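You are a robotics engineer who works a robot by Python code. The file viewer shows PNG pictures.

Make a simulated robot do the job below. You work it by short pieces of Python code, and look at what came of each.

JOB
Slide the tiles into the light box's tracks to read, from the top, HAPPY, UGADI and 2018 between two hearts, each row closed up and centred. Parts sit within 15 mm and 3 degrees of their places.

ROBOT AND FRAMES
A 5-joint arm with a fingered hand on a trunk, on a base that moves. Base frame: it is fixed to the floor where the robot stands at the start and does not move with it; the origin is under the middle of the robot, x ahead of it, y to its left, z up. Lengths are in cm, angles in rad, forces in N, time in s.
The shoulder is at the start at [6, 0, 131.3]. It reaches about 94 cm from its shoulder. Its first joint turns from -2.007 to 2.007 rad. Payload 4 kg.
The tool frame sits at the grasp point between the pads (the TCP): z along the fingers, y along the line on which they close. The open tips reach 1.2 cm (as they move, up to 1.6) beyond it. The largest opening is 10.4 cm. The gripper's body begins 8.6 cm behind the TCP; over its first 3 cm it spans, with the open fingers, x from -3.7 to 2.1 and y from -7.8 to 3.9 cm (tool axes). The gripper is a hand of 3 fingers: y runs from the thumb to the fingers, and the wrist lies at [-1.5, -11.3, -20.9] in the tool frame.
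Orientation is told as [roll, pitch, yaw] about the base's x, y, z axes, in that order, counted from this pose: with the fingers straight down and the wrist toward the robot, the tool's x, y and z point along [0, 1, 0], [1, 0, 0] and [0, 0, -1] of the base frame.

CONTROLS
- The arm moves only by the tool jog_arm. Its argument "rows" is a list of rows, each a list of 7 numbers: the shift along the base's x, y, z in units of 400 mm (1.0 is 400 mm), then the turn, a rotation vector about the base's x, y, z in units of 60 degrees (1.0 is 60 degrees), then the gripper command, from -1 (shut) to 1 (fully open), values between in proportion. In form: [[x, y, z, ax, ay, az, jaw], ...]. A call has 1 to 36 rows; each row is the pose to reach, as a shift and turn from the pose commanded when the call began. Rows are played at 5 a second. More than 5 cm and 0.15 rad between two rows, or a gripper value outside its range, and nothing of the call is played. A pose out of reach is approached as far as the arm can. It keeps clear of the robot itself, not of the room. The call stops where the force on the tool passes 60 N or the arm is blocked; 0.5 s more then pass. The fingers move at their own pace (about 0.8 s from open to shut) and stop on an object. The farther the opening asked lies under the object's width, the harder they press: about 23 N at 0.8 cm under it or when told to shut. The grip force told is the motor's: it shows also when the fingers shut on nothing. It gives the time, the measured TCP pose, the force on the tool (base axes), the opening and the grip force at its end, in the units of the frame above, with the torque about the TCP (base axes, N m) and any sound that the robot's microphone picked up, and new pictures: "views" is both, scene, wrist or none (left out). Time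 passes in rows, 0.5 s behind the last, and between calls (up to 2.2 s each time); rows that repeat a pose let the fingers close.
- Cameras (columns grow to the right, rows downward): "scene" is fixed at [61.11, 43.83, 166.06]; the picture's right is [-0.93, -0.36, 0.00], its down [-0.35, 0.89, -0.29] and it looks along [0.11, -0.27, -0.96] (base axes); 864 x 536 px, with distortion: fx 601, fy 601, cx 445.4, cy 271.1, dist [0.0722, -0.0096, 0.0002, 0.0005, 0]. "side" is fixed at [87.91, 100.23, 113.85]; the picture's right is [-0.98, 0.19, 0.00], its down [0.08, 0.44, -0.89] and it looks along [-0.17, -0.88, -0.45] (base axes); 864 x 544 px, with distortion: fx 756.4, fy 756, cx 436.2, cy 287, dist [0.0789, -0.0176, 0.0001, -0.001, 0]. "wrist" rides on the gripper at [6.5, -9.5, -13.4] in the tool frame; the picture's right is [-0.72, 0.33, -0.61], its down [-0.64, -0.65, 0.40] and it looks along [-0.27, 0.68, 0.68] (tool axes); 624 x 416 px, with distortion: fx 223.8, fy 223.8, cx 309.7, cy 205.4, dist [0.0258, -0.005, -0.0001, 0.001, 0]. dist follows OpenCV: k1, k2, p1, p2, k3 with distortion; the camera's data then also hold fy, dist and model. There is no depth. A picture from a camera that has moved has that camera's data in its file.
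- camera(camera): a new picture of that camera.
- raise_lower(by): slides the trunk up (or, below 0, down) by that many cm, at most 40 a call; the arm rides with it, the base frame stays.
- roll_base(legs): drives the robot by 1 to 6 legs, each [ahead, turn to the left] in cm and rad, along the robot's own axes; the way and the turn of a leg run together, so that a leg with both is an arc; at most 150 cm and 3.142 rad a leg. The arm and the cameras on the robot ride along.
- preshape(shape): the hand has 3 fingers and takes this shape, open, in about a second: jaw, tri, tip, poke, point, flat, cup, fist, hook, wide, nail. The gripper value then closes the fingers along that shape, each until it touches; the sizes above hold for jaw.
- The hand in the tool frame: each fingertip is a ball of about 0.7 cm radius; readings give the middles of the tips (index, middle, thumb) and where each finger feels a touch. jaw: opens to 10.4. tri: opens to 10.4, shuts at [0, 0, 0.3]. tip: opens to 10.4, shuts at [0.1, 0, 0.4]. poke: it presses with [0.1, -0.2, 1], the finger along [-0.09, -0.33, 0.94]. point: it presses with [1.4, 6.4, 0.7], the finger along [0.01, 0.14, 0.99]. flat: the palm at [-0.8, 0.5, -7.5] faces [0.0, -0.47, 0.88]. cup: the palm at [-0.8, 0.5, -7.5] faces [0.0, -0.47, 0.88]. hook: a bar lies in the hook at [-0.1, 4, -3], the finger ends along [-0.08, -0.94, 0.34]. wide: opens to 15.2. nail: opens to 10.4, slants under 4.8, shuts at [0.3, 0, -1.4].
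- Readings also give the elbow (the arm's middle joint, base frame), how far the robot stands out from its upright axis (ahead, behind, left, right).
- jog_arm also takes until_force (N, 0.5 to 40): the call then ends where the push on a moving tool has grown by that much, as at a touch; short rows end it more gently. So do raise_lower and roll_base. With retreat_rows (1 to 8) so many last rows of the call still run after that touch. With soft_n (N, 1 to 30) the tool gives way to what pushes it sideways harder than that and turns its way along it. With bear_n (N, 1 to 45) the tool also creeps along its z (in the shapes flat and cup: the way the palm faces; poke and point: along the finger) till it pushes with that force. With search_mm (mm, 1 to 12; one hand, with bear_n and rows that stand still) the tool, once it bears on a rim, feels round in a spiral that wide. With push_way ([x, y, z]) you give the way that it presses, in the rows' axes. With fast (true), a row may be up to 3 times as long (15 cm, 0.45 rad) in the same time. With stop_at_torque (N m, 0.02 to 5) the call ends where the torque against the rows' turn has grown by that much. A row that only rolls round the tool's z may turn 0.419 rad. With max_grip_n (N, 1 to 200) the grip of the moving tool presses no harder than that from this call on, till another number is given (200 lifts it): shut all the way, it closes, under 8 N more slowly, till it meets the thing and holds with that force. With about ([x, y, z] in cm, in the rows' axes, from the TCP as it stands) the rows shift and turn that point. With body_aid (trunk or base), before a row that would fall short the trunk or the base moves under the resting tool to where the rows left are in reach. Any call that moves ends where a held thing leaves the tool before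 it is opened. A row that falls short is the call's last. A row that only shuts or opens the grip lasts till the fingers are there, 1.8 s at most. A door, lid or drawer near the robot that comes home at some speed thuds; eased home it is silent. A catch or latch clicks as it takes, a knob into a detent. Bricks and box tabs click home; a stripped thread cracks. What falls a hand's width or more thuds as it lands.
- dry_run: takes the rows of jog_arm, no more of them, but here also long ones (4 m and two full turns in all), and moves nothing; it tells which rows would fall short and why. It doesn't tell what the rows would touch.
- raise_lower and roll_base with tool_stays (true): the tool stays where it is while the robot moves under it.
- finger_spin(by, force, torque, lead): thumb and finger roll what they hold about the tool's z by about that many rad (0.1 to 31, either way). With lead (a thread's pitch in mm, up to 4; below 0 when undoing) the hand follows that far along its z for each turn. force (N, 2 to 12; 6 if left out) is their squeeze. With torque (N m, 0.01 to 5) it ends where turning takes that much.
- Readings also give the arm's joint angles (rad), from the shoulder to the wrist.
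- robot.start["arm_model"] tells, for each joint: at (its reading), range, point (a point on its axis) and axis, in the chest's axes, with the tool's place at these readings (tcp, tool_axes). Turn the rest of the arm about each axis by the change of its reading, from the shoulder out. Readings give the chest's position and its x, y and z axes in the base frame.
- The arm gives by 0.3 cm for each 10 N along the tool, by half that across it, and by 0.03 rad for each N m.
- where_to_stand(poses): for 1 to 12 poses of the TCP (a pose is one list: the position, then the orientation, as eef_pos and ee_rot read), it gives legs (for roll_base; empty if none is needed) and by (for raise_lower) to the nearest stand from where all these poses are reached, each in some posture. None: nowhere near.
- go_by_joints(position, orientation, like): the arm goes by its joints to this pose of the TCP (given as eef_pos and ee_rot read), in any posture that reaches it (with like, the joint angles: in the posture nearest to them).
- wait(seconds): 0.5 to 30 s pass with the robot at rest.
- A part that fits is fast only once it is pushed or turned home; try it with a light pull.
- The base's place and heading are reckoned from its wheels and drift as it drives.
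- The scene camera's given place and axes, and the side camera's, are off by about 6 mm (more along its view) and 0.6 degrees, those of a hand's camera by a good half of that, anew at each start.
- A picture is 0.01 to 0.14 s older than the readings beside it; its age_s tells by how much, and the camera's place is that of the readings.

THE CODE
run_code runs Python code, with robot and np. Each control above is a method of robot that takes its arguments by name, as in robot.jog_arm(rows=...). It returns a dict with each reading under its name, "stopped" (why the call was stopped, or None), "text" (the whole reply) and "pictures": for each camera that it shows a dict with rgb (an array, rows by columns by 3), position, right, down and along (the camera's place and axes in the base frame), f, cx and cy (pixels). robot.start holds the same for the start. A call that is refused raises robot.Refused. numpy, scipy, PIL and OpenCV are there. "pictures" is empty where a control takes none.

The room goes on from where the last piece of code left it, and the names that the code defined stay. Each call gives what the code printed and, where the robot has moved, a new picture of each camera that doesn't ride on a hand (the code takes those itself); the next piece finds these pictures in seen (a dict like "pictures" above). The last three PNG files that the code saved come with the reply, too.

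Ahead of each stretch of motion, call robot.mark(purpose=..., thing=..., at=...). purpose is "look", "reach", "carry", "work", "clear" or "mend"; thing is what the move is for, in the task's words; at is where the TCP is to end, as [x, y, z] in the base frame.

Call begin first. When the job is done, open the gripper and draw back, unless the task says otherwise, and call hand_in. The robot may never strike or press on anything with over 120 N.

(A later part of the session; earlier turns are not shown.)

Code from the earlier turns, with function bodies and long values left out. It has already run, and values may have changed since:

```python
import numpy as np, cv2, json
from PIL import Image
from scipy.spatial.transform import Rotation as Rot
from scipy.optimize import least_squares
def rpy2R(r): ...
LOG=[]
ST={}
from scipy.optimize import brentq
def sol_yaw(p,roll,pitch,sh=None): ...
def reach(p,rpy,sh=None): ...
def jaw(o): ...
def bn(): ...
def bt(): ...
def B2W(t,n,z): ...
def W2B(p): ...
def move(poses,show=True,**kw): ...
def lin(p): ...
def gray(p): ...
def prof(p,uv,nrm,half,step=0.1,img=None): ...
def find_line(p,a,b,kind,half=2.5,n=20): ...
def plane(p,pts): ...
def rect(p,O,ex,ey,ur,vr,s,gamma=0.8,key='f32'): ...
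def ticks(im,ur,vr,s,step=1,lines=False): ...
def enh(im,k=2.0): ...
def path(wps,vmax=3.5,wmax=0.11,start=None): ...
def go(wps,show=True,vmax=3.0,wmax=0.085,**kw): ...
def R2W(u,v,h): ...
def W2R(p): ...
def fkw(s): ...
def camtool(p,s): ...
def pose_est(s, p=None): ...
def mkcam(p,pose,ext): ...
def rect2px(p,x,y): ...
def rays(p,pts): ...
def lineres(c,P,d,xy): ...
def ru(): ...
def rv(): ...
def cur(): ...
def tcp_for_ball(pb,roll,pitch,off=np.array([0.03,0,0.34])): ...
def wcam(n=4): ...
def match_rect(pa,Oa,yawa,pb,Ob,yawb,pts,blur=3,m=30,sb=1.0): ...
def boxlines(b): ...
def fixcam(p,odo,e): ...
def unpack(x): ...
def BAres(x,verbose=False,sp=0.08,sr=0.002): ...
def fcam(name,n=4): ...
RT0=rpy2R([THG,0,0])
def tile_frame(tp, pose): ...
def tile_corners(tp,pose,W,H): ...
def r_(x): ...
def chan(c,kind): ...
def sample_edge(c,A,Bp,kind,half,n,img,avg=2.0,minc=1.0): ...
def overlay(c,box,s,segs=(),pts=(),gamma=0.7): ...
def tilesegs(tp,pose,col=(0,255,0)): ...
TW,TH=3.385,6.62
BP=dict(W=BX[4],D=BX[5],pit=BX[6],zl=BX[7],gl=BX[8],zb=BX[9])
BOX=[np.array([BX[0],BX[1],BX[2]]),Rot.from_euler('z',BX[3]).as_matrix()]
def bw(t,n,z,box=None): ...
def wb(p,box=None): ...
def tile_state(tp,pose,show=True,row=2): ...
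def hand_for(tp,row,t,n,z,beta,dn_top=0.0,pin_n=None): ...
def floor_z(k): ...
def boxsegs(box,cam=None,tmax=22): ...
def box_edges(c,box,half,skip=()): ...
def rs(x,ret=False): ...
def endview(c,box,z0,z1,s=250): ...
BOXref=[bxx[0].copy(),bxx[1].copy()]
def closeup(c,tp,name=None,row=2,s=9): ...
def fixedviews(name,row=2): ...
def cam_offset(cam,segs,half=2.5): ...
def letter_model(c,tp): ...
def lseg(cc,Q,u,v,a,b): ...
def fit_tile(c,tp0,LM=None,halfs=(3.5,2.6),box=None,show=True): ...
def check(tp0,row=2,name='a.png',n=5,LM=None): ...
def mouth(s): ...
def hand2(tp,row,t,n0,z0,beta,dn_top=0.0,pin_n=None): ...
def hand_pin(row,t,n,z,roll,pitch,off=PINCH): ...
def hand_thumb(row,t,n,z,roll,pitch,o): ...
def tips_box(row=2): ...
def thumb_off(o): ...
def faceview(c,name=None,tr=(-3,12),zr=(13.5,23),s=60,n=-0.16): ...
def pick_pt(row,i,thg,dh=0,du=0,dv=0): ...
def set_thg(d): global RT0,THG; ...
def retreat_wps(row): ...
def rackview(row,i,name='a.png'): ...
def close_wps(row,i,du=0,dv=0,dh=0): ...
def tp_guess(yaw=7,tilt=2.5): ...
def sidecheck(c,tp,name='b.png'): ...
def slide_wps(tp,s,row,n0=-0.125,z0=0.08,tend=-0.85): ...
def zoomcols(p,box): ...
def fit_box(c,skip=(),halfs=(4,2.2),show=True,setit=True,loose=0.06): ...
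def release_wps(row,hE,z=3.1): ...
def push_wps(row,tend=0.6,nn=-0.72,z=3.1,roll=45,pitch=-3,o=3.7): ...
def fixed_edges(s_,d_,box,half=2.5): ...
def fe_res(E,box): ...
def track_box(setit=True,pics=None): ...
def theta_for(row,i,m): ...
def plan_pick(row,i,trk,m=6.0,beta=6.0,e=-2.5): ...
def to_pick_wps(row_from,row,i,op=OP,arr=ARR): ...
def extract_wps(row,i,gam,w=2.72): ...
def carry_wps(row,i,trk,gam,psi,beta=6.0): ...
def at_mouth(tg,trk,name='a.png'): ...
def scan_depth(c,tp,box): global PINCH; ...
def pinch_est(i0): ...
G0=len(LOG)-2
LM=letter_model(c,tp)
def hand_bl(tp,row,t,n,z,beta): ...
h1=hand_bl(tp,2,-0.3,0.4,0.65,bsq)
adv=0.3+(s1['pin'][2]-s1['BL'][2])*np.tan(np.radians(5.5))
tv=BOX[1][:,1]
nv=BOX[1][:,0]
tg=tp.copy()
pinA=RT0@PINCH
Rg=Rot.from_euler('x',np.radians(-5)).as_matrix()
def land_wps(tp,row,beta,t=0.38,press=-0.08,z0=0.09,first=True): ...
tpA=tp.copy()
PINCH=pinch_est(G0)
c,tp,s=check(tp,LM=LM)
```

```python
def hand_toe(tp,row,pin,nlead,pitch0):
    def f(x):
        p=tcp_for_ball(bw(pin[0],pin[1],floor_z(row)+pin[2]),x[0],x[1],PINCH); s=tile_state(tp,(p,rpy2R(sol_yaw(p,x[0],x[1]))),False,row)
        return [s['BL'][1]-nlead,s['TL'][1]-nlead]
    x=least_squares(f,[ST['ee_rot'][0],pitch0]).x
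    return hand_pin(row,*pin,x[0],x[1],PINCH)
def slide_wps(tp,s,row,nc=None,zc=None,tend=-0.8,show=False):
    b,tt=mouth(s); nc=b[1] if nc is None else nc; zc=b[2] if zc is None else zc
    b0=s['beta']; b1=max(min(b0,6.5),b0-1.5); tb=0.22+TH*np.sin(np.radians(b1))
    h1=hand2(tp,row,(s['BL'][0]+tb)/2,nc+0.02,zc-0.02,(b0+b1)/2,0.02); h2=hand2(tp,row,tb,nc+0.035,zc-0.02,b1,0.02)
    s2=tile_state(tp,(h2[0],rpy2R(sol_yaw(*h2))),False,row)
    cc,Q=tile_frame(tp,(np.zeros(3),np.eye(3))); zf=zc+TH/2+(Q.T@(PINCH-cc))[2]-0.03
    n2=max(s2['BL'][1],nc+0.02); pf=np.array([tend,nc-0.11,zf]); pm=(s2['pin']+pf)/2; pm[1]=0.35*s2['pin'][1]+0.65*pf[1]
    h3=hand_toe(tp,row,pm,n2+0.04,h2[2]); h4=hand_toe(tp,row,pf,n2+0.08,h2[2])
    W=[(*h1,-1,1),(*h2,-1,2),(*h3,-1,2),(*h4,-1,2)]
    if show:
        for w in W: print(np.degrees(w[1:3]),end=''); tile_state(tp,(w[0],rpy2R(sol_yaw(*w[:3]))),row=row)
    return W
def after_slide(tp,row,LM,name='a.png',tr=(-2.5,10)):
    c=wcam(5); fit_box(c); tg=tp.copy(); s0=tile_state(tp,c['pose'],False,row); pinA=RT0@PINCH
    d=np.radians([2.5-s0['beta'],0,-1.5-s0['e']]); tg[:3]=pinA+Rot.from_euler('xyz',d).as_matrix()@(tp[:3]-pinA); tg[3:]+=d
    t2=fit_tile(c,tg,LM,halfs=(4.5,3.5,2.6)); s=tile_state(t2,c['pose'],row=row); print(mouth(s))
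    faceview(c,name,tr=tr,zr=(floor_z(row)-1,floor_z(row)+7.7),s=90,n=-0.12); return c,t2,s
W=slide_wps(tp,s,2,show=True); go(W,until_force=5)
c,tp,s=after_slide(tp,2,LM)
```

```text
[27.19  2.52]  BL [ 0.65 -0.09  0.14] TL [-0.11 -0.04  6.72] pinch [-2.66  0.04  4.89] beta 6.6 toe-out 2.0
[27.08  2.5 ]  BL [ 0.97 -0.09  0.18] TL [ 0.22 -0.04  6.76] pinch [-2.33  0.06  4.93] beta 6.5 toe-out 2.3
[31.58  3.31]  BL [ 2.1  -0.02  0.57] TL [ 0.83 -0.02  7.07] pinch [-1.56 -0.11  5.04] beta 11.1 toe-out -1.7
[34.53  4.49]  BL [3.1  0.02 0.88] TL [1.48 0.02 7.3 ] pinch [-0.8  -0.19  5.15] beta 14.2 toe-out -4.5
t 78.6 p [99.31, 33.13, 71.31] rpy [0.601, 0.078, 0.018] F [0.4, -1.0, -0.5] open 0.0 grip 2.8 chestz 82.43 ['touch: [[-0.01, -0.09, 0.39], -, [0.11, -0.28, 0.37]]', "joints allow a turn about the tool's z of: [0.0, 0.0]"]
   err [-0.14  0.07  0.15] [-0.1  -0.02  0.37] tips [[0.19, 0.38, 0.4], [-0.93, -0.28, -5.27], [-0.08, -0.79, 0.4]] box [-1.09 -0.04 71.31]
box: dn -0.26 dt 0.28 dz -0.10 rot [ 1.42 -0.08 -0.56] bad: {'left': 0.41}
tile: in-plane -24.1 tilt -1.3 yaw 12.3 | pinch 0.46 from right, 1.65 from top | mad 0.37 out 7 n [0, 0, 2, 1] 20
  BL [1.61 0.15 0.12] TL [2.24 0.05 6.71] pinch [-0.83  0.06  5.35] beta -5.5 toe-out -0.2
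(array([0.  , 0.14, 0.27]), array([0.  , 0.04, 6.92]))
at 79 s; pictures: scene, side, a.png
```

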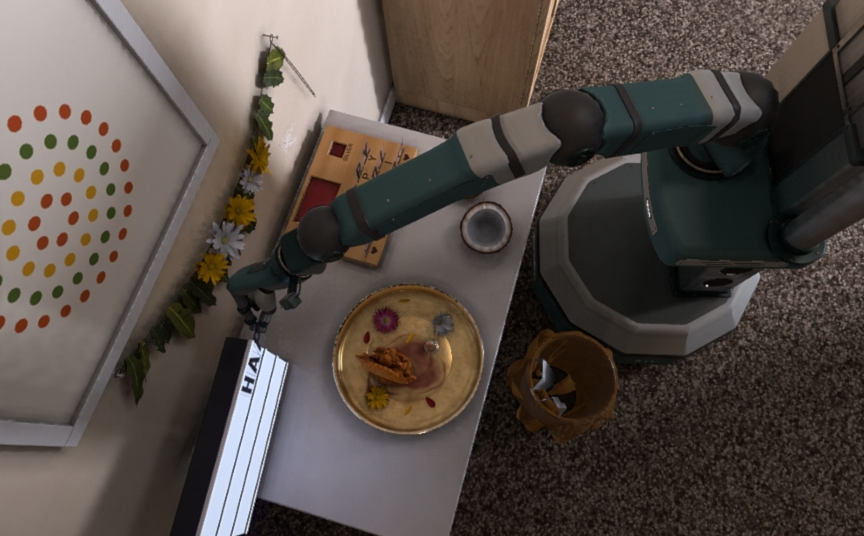

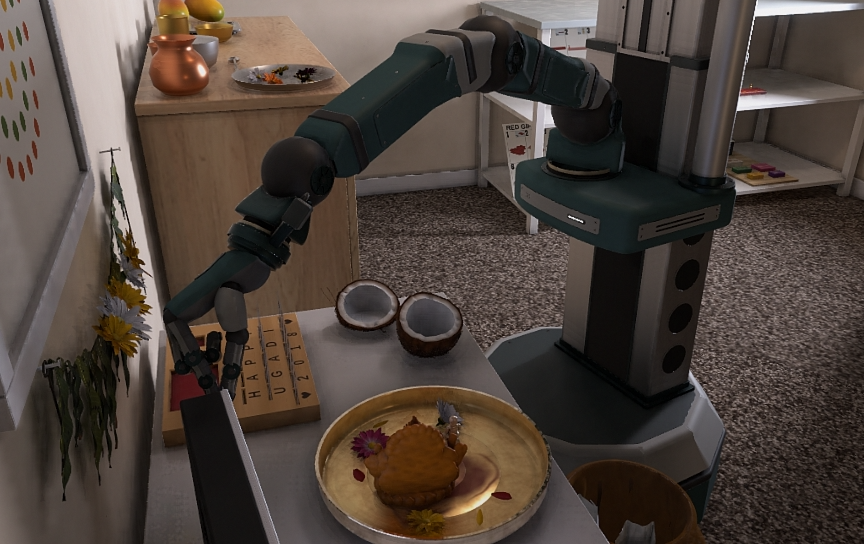

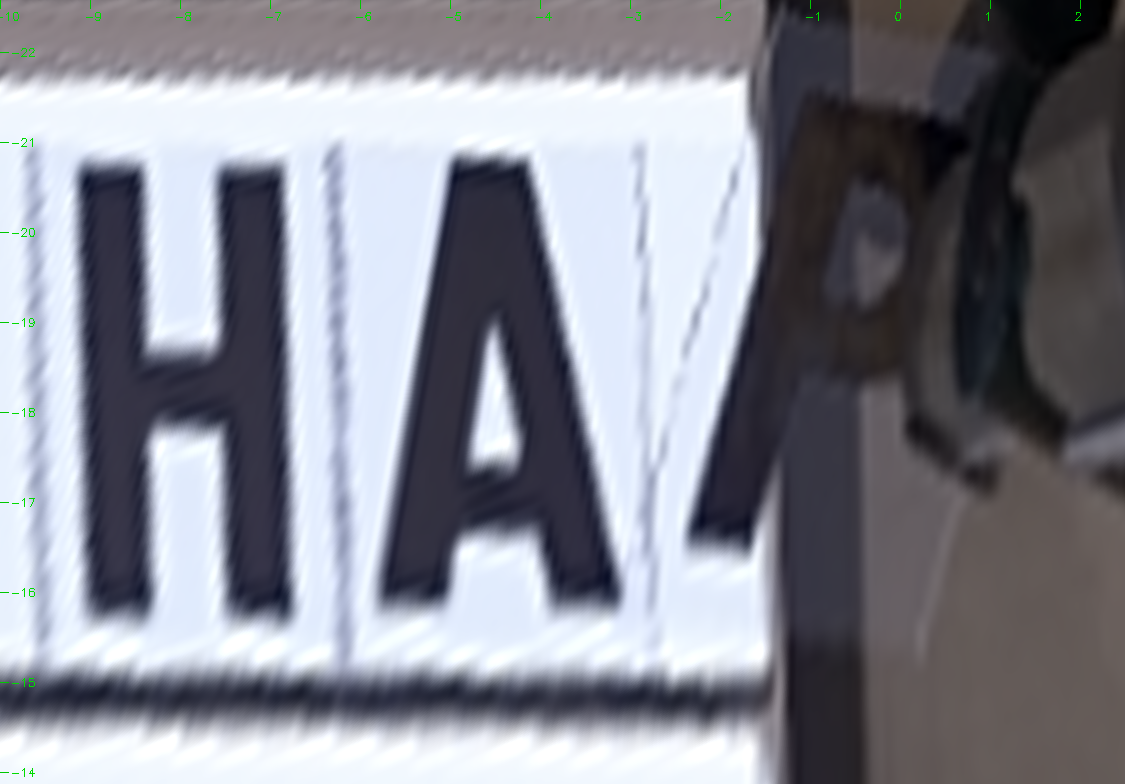

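```python
print(LOG[-1]['text'])
BOXref[0]=BOXref[0]+1.75*BOXref[1][:,1]+0.1*BOXref[1][:,0]
pics=(fcam('scene',6),fcam('side',6))
for _ in range(3): track_box(True,pics)
fit_box(c); PINCH=pinch_est(G0); tp=fit_tile(c,tpA,LM,halfs=(4.5,3.5,2.6)); s=tile_state(tp,c['pose']); print(mouth(s)); closeup(c,tp,'a.png',s=10)
Hb=3*BP['pit']+BP['web']
segs=[(bw(0,0,Hb),bw(BP['W'],0,Hb),(0,255,0)),(bw(0,BP['D'],Hb),bw(BP['W'],BP['D'],Hb),(0,255,0)),(bw(0,0,Hb),bw(0,BP['D'],Hb),(0,255,0)),(bw(0,-0.37,0),bw(BP['W'],-0.37,0),(0,255,0)),(bw(0,0,0),bw(0,0,Hb),(0,255,0)),(bw(BP['W'],0,0),bw(BP['W'],0,Hb),(0,255,0))]
Image.fromarray(np.hstack([overlay(pics[0],(160,300,300,536),4,segs),overlay(pics[1],(160,308,300,544),4,segs)])).save('b.png')
faceview(c,'c.png',tr=(-3.5,5),zr=(13.8,23),s=110,n=-0.12)
```

```text
time: 78.6
eef_pos: [99.31, 33.13, 71.31]
ee_rot: [0.601, 0.078, 0.018]
force: [0.4, -1.0, -0.5]
torque: [-0.01, 0.0, -0.01]
opening: 0.0
finger_force: 2.8
shape: tip
fingertips: [[0.19, 0.38, 0.4], [-0.93, -0.28, -5.27], [-0.08, -0.79, 0.4]]
touch: [[-0.01, -0.09, 0.39], -, [0.11, -0.28, 0.37]]
joint angles: [-0.38, 1.059, 0.0, 0.824, 0.0, 0.468, 0.915]
elbow: [63.03, -2.41, 95.95]
joints allow a turn about the tool's z of: [0.0, 0.0]
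trunk travel left (down, up): [-33.6, 65.4]
robot x, y, heading: [33.27, -24.75, 0.323]
stands out: [84.6, 28.6, 35.9, 32.6]
chest position: [33.29, -24.82, 82.43]
chest axes: [[0.9479, 0.3187, -0.0001], [-0.3187, 0.9479, -0.0001], [0.0001, 0.0001, 1.0]]
box moved: n -0.116 t 1.799 yaw -0.95 {}
box moved: n -0.144 t 1.804 yaw -1.04 {}
box moved: n -0.144 t 1.804 yaw -1.04 {}
box: dn -0.05 dt -0.11 dz 0.02 rot [0.05 0.02 0.01] bad: {}
tile: in-plane -3.1 tilt 0.9 yaw 15.2 | pinch 0.71 from right, 1.47 from top | mad 0.08 out 4 n [0, 5, 8, 3] 17
  BL [ 1.63 -0.17  1.05] TL [-0.28 -0.03  7.39] pinch [-2.41  0.11  5.2 ] beta 16.8 toe-out 3.9
(array([ 0.  , -0.06,  0.55]), array([ 0.  , -0.05,  7.47]))
at 79 s; pictures: a.png, b.png, c.png
```

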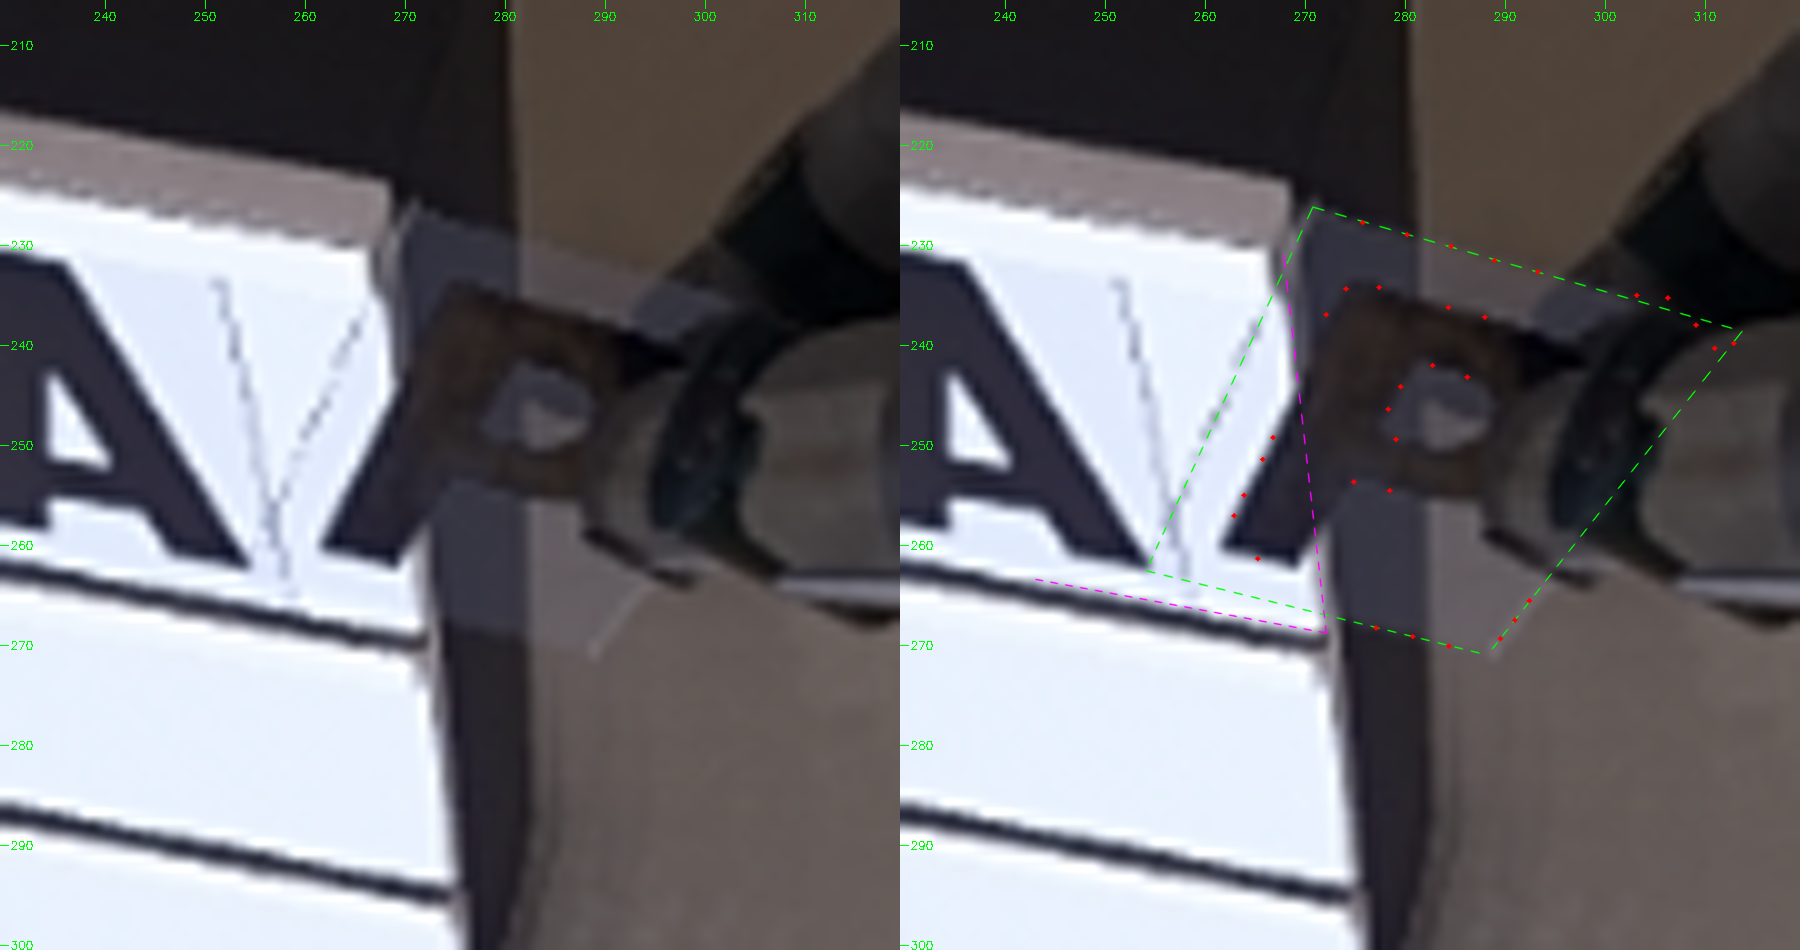

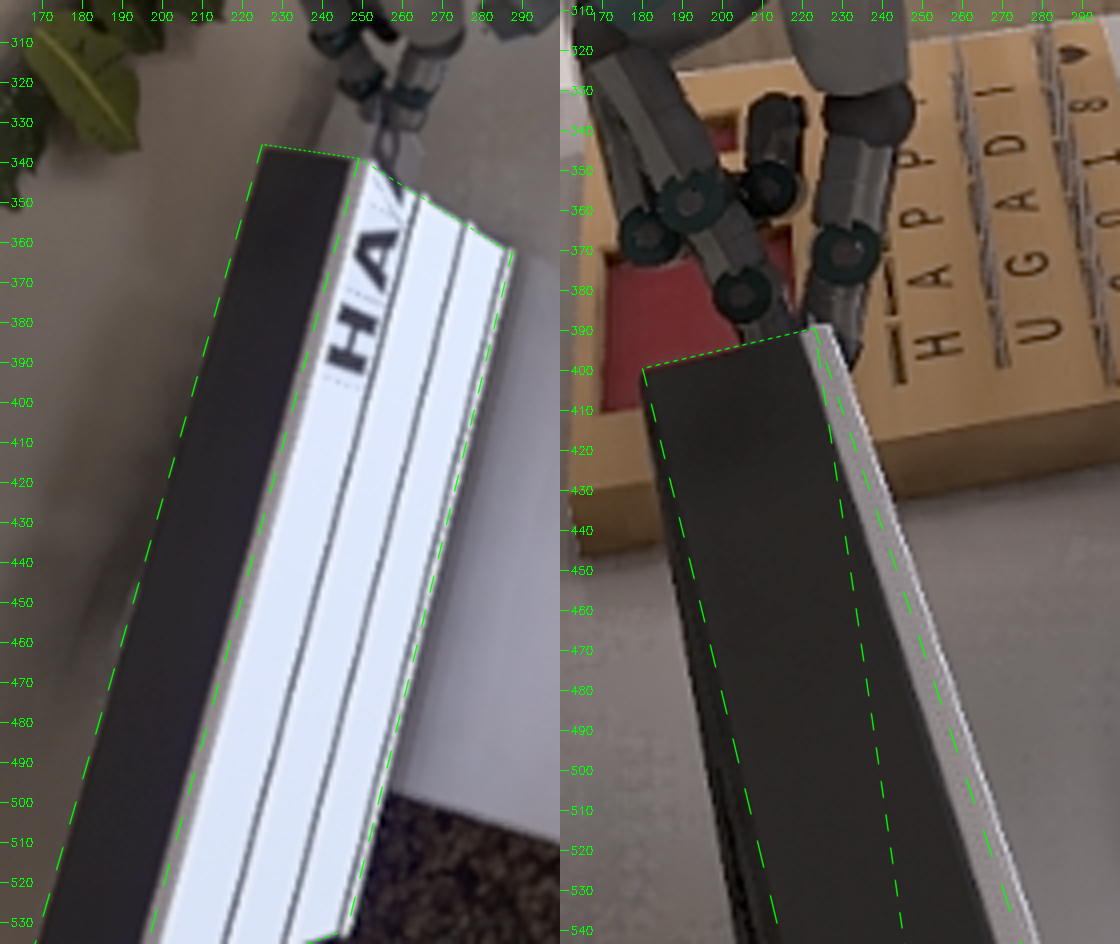

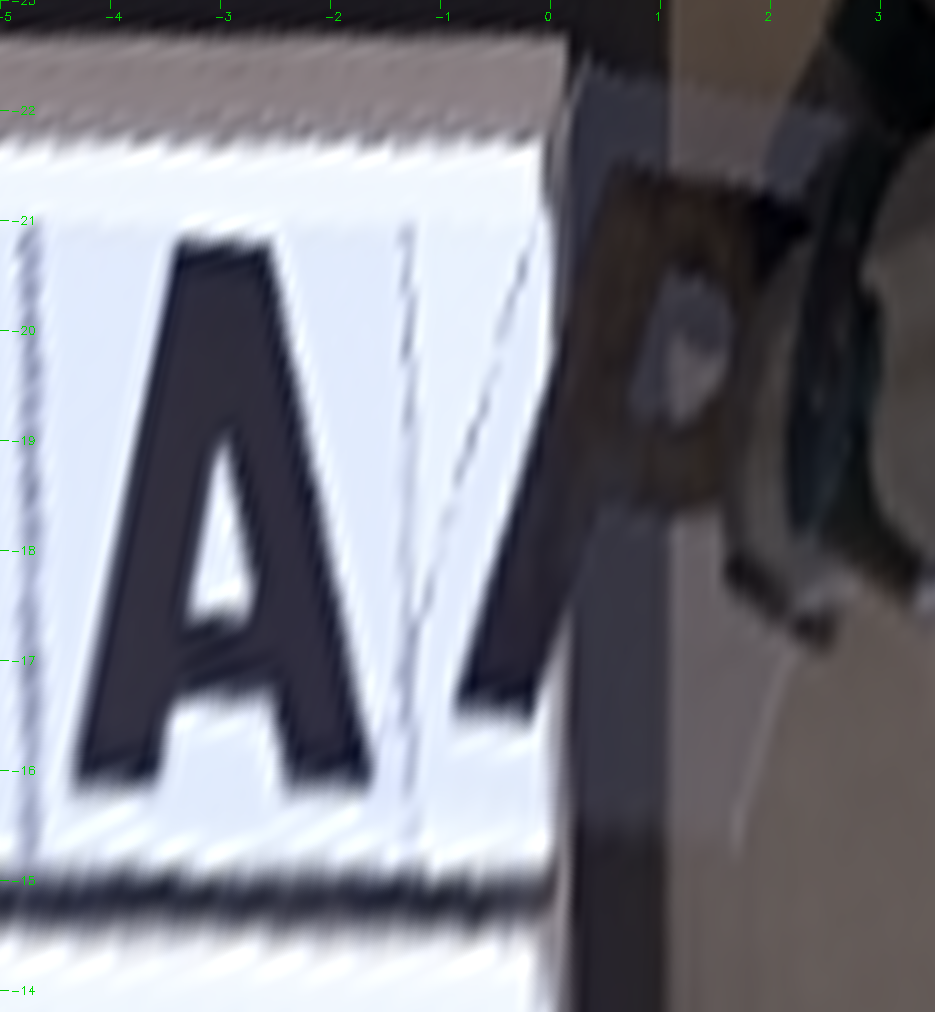

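```python
tv=BOX[1][:,1]; nv=BOX[1][:,0]; p=cur()[0]; ro,pi_=ST['ee_rot'][:2]
robot.mark(purpose='mend',thing='tile P, caught on the top rail',at=(p-2.4*tv).tolist())
go([(p-0.7*tv,ro,pi_,-1,2),(p-2.4*tv-0.1*nv,ro,pi_,-1,3)])
pics=track_box(); PINCH=pinch_est(G0); print(PINCH)
c=wcam(6); fit_box(c); tp=fit_tile(c,tp,LM,halfs=(5.5,4.5,3.5,2.6)); s=tile_state(tp,c['pose']); closeup(c,tp,'a.png'); sidecheck(c,tp,'b.png')
```

```text
t 80.3 p [99.86, 30.81, 71.42] rpy [0.603, 0.076, -0.01] F [-0.4, -0.3, -0.3] open 0.0 grip 3.1 chestz 82.43 ['touch: [[0.03, -0.13, 0.39], -, [0.13, -0.26, 0.43]]', "joints allow a turn about the tool's z of: [0.0, 0.0]"]
   err [0.13 0.   0.14] [ 0.11 -0.11  0.03] tips [[0.19, 0.38, 0.4], [-0.93, -0.28, -5.27], [-0.08, -0.79, 0.4]] box [-3.47 -0.01 71.42]
box moved: n -0.146 t 1.801 yaw -1.04 {}
[ 0.1  -0.16  0.39]
box: dn 0.09 dt -0.00 dz 0.04 rot [ 0.03 -0.09  0.06] bad: {}
tile: in-plane -4.5 tilt 0.2 yaw 13.9 | pinch 0.67 from right, 1.53 from top | mad 0.06 out 3 n [9, 5, 8, 8] 25
  BL [-0.93 -0.06  1.14] TL [-2.71 -0.05  7.52] pinch [-4.91 -0.01  5.31] beta 15.6 toe-out 1.0
at 80 s; pictures: scene, side, a.png, b.png
```

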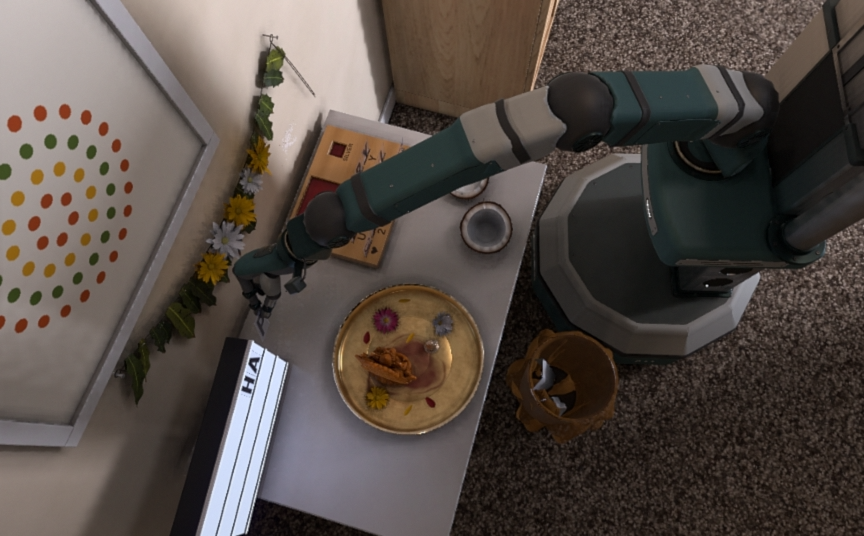

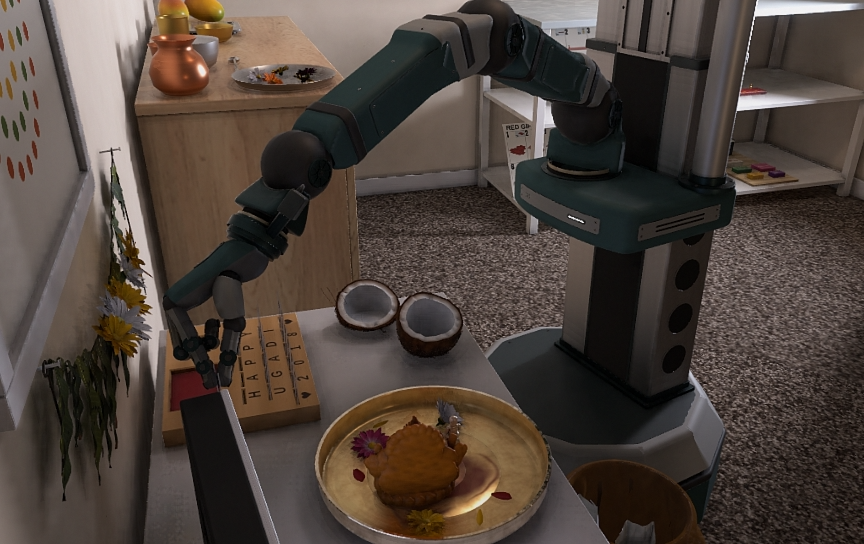

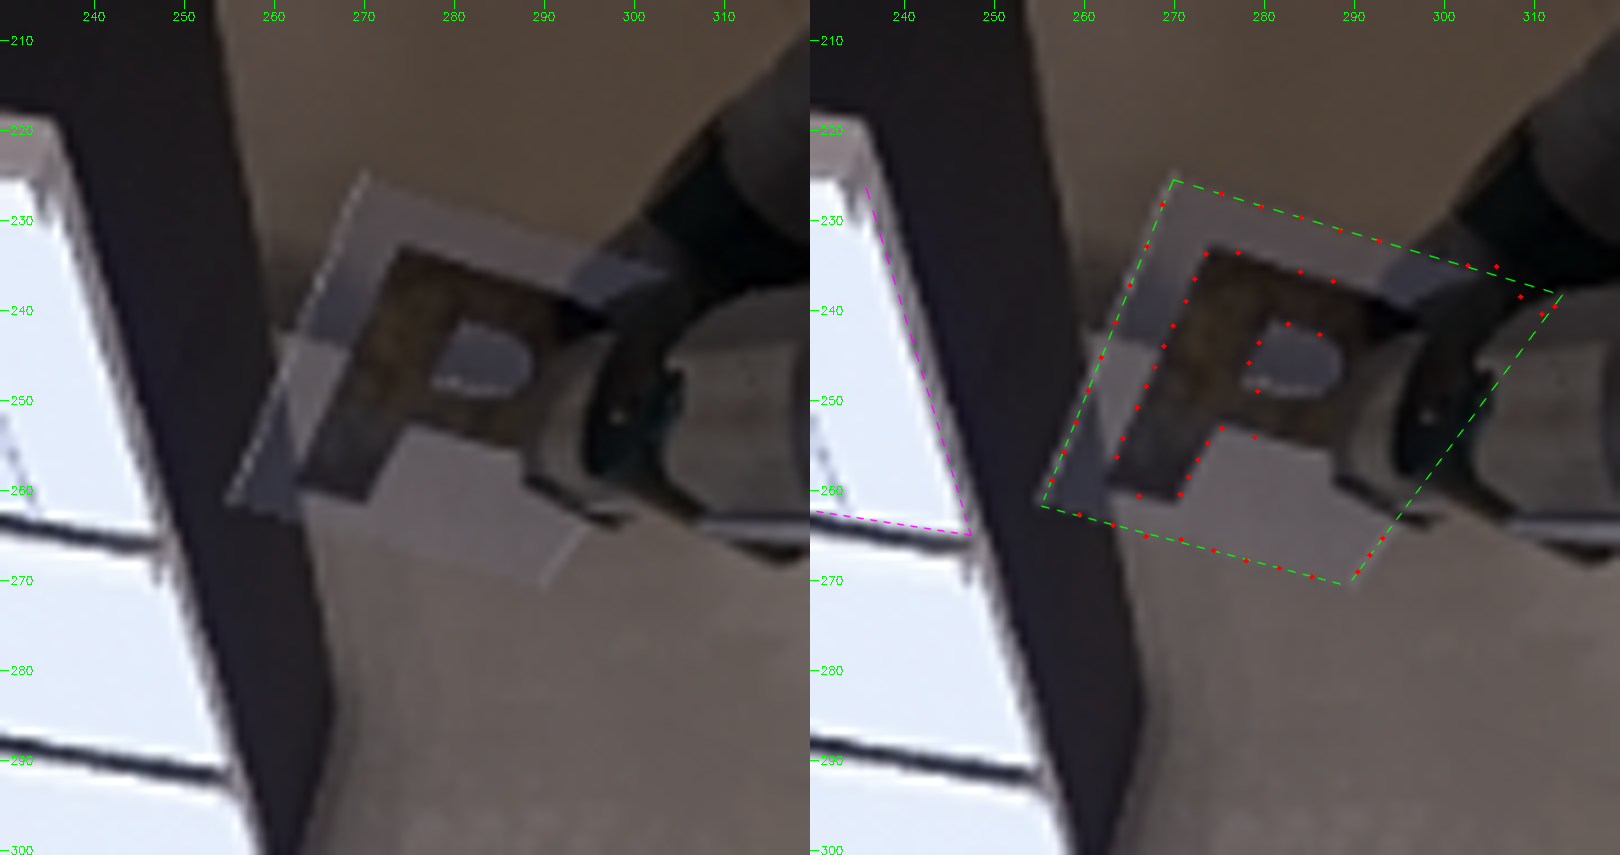

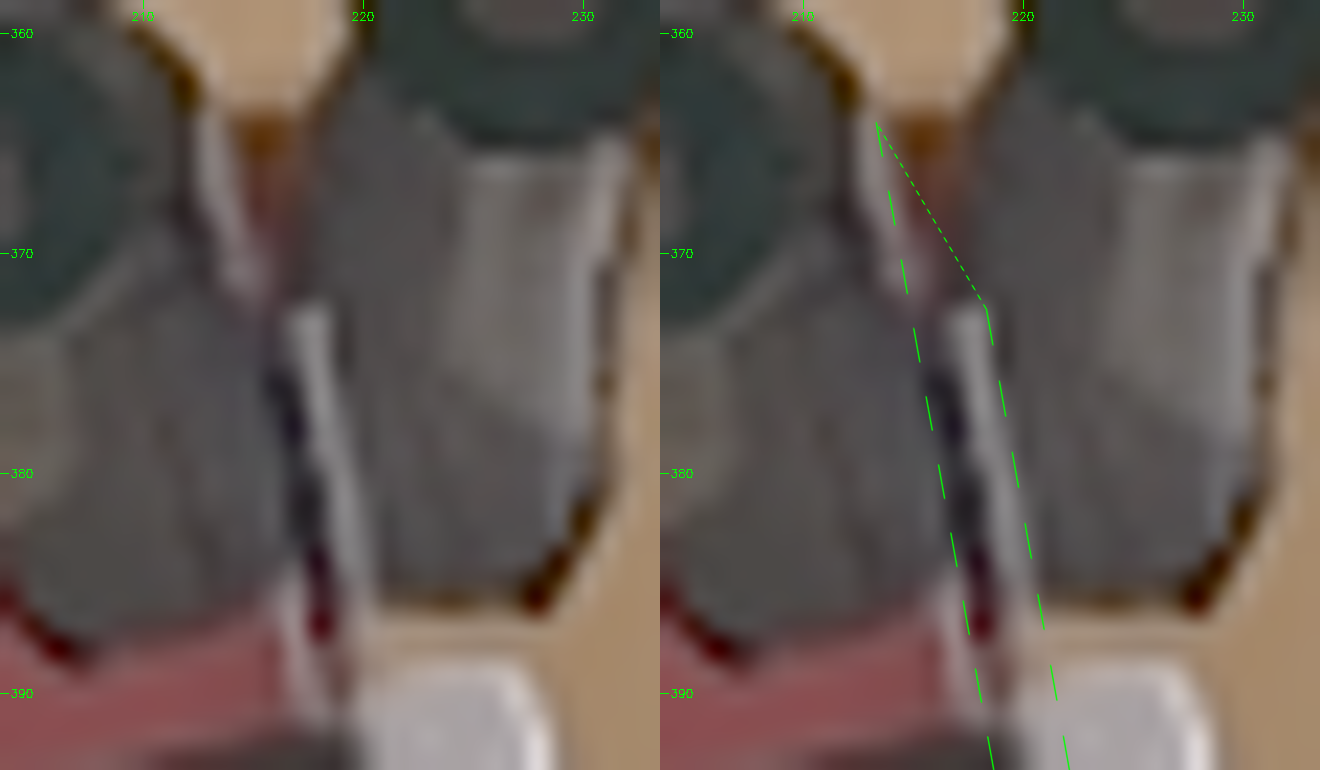

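```python
def pivoted(tp,deg):
    tg=tp.copy(); pinA=RT0@PINCH; Q=Rot.from_euler('xyz',tp[3:]).as_matrix(); Rg=Rot.from_rotvec(Q[:,0]*np.radians(deg)).as_matrix()
    tg[:3]=pinA+Rg@(tp[:3]-pinA); tg[3:]=Rot.from_matrix(Rg@Q).as_euler('xyz'); return tg
def pose_of(h): return h[0],rpy2R(sol_yaw(*h[:3]))
def need_pivot(tp,row,beta=5.0,e=-4.5):
    return brentq(lambda g:tile_state(pivoted(tp,-g),pose_of(hand2(pivoted(tp,-g),row,0.4,-0.1,0.5,beta)),False,row)['e']-e,-15,30)
g=need_pivot(tp,2); print('pivot',g)
tq=pivoted(tp,-g-1.4); h2=hand_for(tq,2,0.0,0.7,0.8,3.6); print(np.degrees(sol_yaw(*h2)),reach(h2[0],sol_yaw(*h2))); tile_state(tq,pose_of(h2))
tv=BOX[1][:,1]; nv=BOX[1][:,0]
s0=tile_state(tp,pose_of(h2)); back=s0['BL'][0]+0.3; h1=(h2[0]-tv*back,h2[1],h2[2]); tile_state(tp,pose_of(h1))
go([(*h1,-1,4),(*h2,-1,5)],until_force=3)
pics=track_box(); PINCH=pinch_est(G0)
c=wcam(6); fit_box(c); tp2=fit_tile(c,tq,LM,halfs=(6,4.5,3.5,2.6)); s=tile_state(tp2,c['pose']); closeup(c,tp2,'a.png')
```

```text
pivot 18.89796392178153
[42.55  6.62 -5.8 ] 64.95986224322195
  BL [0.  0.7 0.8] TL [-0.42  0.7   7.41] pinch [-3.02  0.46  5.71] beta 3.6 toe-out -5.1
  BL [1.51 0.84 2.16] TL [-1.16  0.64  8.21] pinch [-3.02  0.46  5.71] beta 23.8 toe-out -5.2
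  BL [-0.31  0.94  2.16] TL [-2.98  0.68  8.21] pinch [-4.83  0.47  5.71] beta 23.8 toe-out -6.3
t 82.7 p [99.8, 32.52, 71.79] rpy [0.74, 0.125, -0.106] F [0.6, 0.2, -0.9] open 0.0 grip 2.5 chestz 82.43 ['touch: [[0.05, -0.07, 0.36], -, [0.11, -0.15, 0.44]]', "joints allow a turn about the tool's z of: [0.0, 0.0]"]
   err [-0.08 -0.19  0.03] [-0.15  0.55 -0.28] tips [[0.19, 0.38, 0.4], [-0.93, -0.28, -5.27], [-0.08, -0.79, 0.4]] box [-1.79  0.31 71.79]
box moved: n -0.146 t 1.800 yaw -1.05 {}
box: dn 0.05 dt -0.11 dz 0.04 rot [ 0.05 -0.04 -0.08] bad: {}
tile: in-plane -25.2 tilt -1.8 yaw 12.7 | pinch 0.66 from right, 1.48 from top | mad 0.08 out 1 n [9, 4, 8, 8] 25
  BL [-0.07  0.8   0.76] TL [-0.42  0.7   7.37] pinch [-3.04  0.38  5.74] beta 3.0 toe-out -7.2
at 83 s; pictures: scene, side, a.png
```

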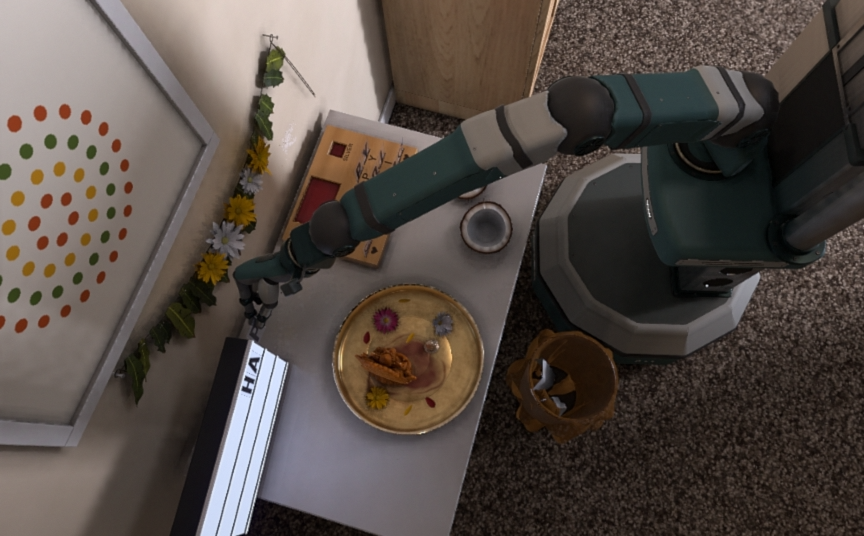

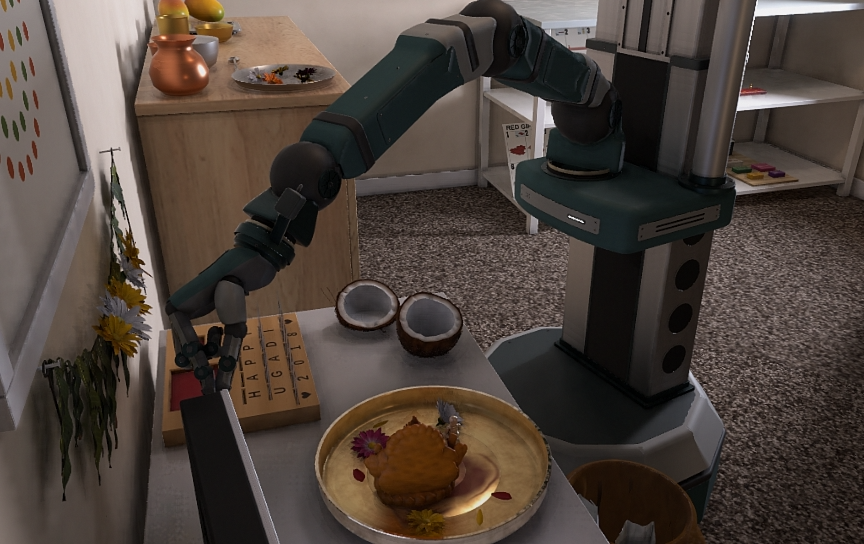

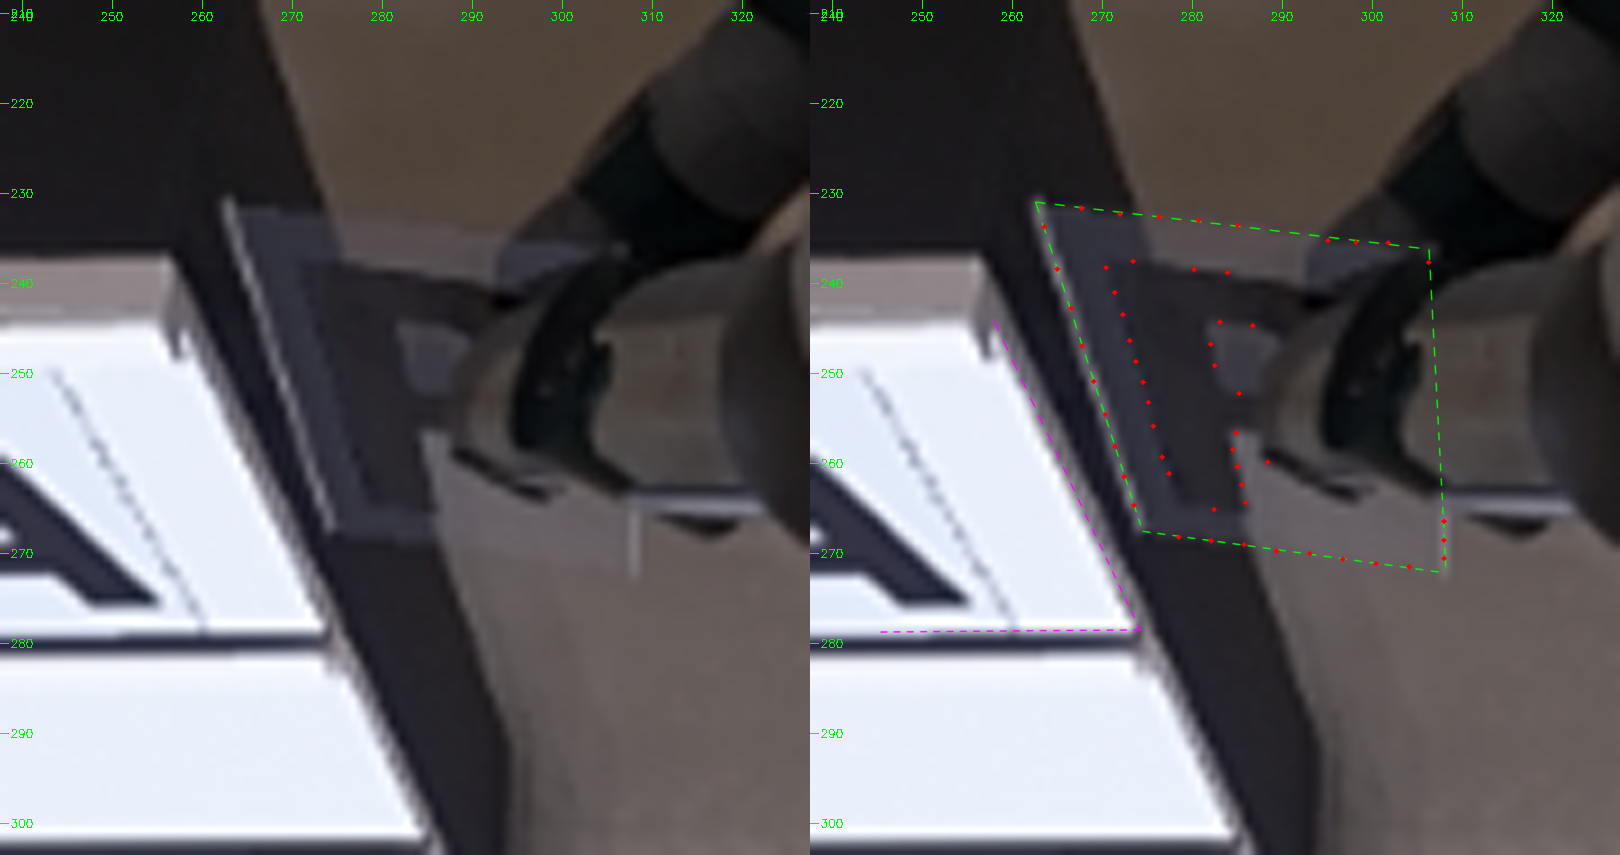

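```python
names="upd cur sol_yaw sol_roll reach jaw go move wcam fcam fit_box track_box fit_tile letter_model tile_state mouth check closeup faceview sidecheck hand_for hand2 hand_pin hand_toe hand_thumb tips_box pose_of pivoted need_pivot land_wps release_wps push_wps retreat_wps set_thg theta_for plan_pick pick_pt to_pick_wps rackview close_wps extract_wps carry_wps at_mouth after_slide tp_guess pinch_est cropg overlay rect ticks proj bw wb floor_z".split()
s_=fcam('scene',3); d_=fcam('side',3); c=wcam(5)
Image.fromarray(s_['rgb']).save('a.png'); Image.fromarray(d_['rgb']).save('b.png'); Image.fromarray(cv2.resize(c['rgb'],None,fx=2,fy=2,interpolation=cv2.INTER_CUBIC)).save('c.png')
```

```text
at 83 s; pictures: a.png, b.png, c.png
```

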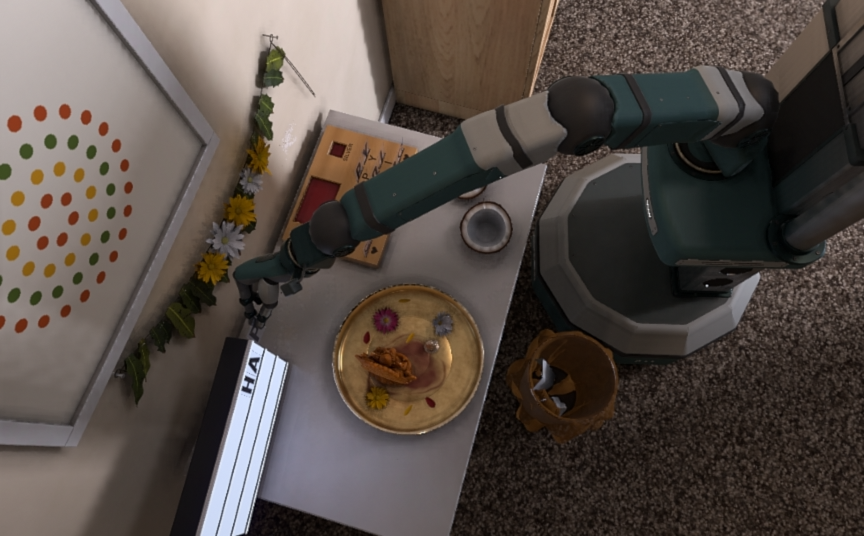

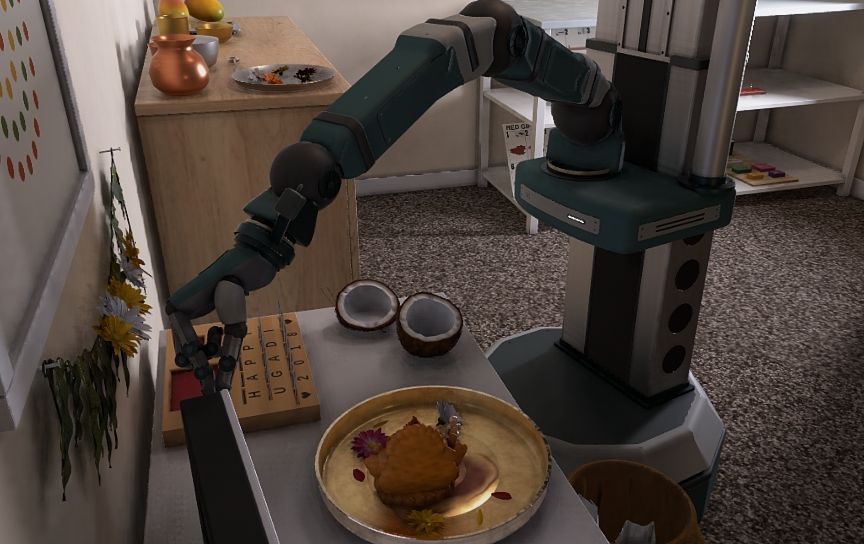

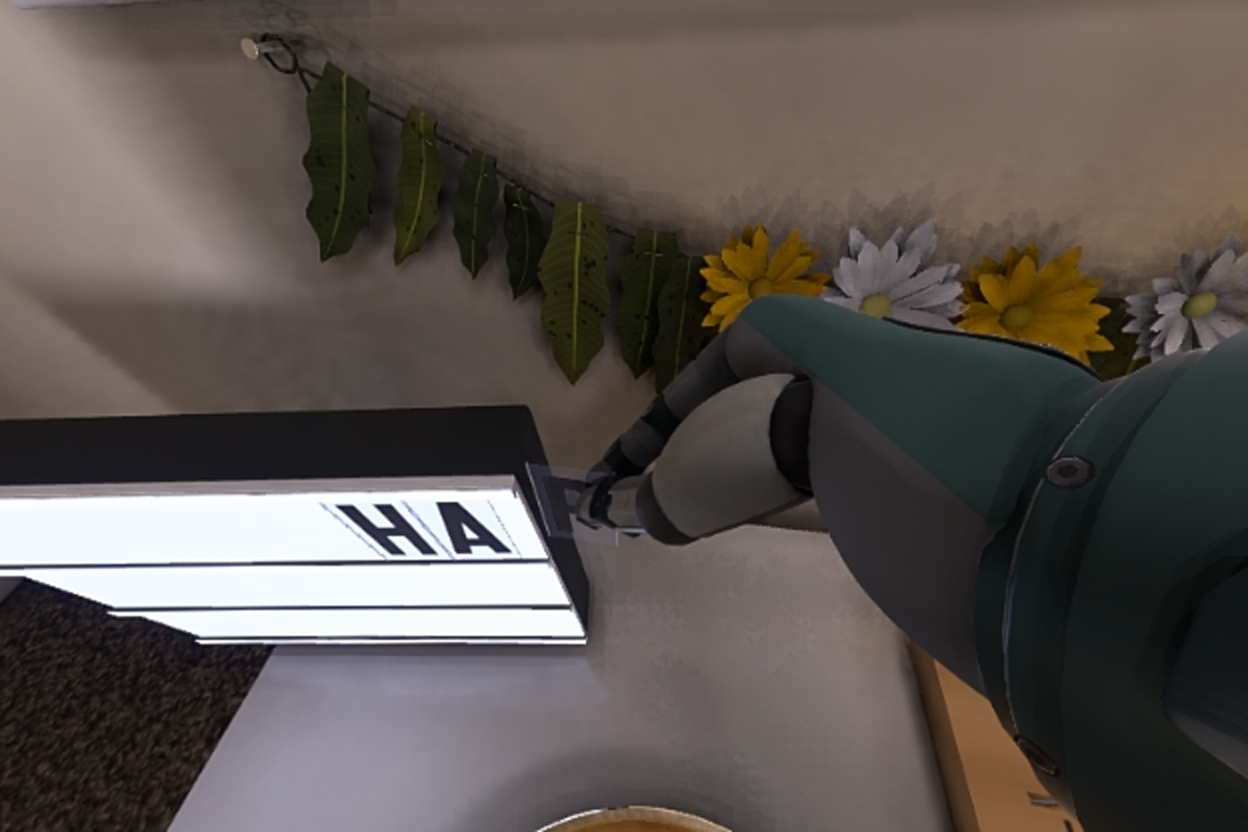

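```python
robot.mark(purpose='carry',thing='tile P',at=list(map(float,hand_pin(2,-0.8,-0.25,5.1,0.6,0.1,PINCH)[0])))
tq=pivoted(tp2,1.4)
print(tile_state(tq,cur()))
h1=hand_for(tq,2,-0.65,0.7,0.72,4.0); h2=hand_for(tq,2,-0.7,-0.35,0.6,4.0)
print(h1,h2)
r=go([(*h1,-1,1),(*h2,-1,2)])
c=wcam(6); fit_box(c); tp=fit_tile(c,tq,LM,halfs=(4.5,3.5,2.6)); s=tile_state(tp,c['pose'],row=2); closeup(c,tp,'a.png',2); sidecheck(c,tp,'b.png')
print(pinch_est(G0),PINCH)
```

```text
BL [0.05 0.81 0.84] TL [-0.46  0.7   7.44] pinch [-3.04  0.38  5.74] beta 4.4 toe-out -7.2
{'TL': array([-0.46,  0.7 ,  7.44]), 'BL': array([0.05, 0.81, 0.84]), 'TR': array([-3.81,  0.27,  7.17]), 'BR': array([-3.3 ,  0.39,  0.57]), 'beta': np.float64(4.433300372078273), 'e': np.float64(-7.22384692762952), 'pin': array([-3.04,  0.38,  5.74])}
(array([99.87, 31.91, 71.71]), np.float64(0.7281394969831303), np.float64(0.13953934610130247)) (array([98.86, 31.65, 71.59]), np.float64(0.7282591624443473), np.float64(0.13916474214701585))
t 83.8 p [98.81, 31.8, 71.41] rpy [0.73, 0.138, -0.11] F [0.1, 0.6, 0.8] open 0.0 grip 3.0 chestz 82.43 ['touch: [[0.17, -0.15, 0.38], -, [0.07, -0.2, 0.37]]', "joints allow a turn about the tool's z of: [0.0, 0.0]"]
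   err [-0.05  0.15 -0.18] [ 0.1  -0.07  0.07] tips [[0.19, 0.38, 0.4], [-0.93, -0.28, -5.27], [-0.08, -0.79, 0.4]] box [-2.28 -0.82 71.41]
box: dn -0.03 dt 0.04 dz -0.02 rot [ 0.04 -0.09  0.02] bad: {}
tile: in-plane -18.6 tilt -0.6 yaw 12.6 | pinch 0.66 from right, 1.48 from top | mad 0.08 out 4 n [6, 4, 8, 7] 25
  BL [-0.24 -0.37  0.8 ] TL [-1.31 -0.31  7.33] pinch [-3.74 -0.66  5.43] beta 9.4 toe-out -7.3
[ 0.1  -0.16  0.39] [ 0.1  -0.16  0.39]
at 84 s; pictures: scene, side, a.png, b.png
```

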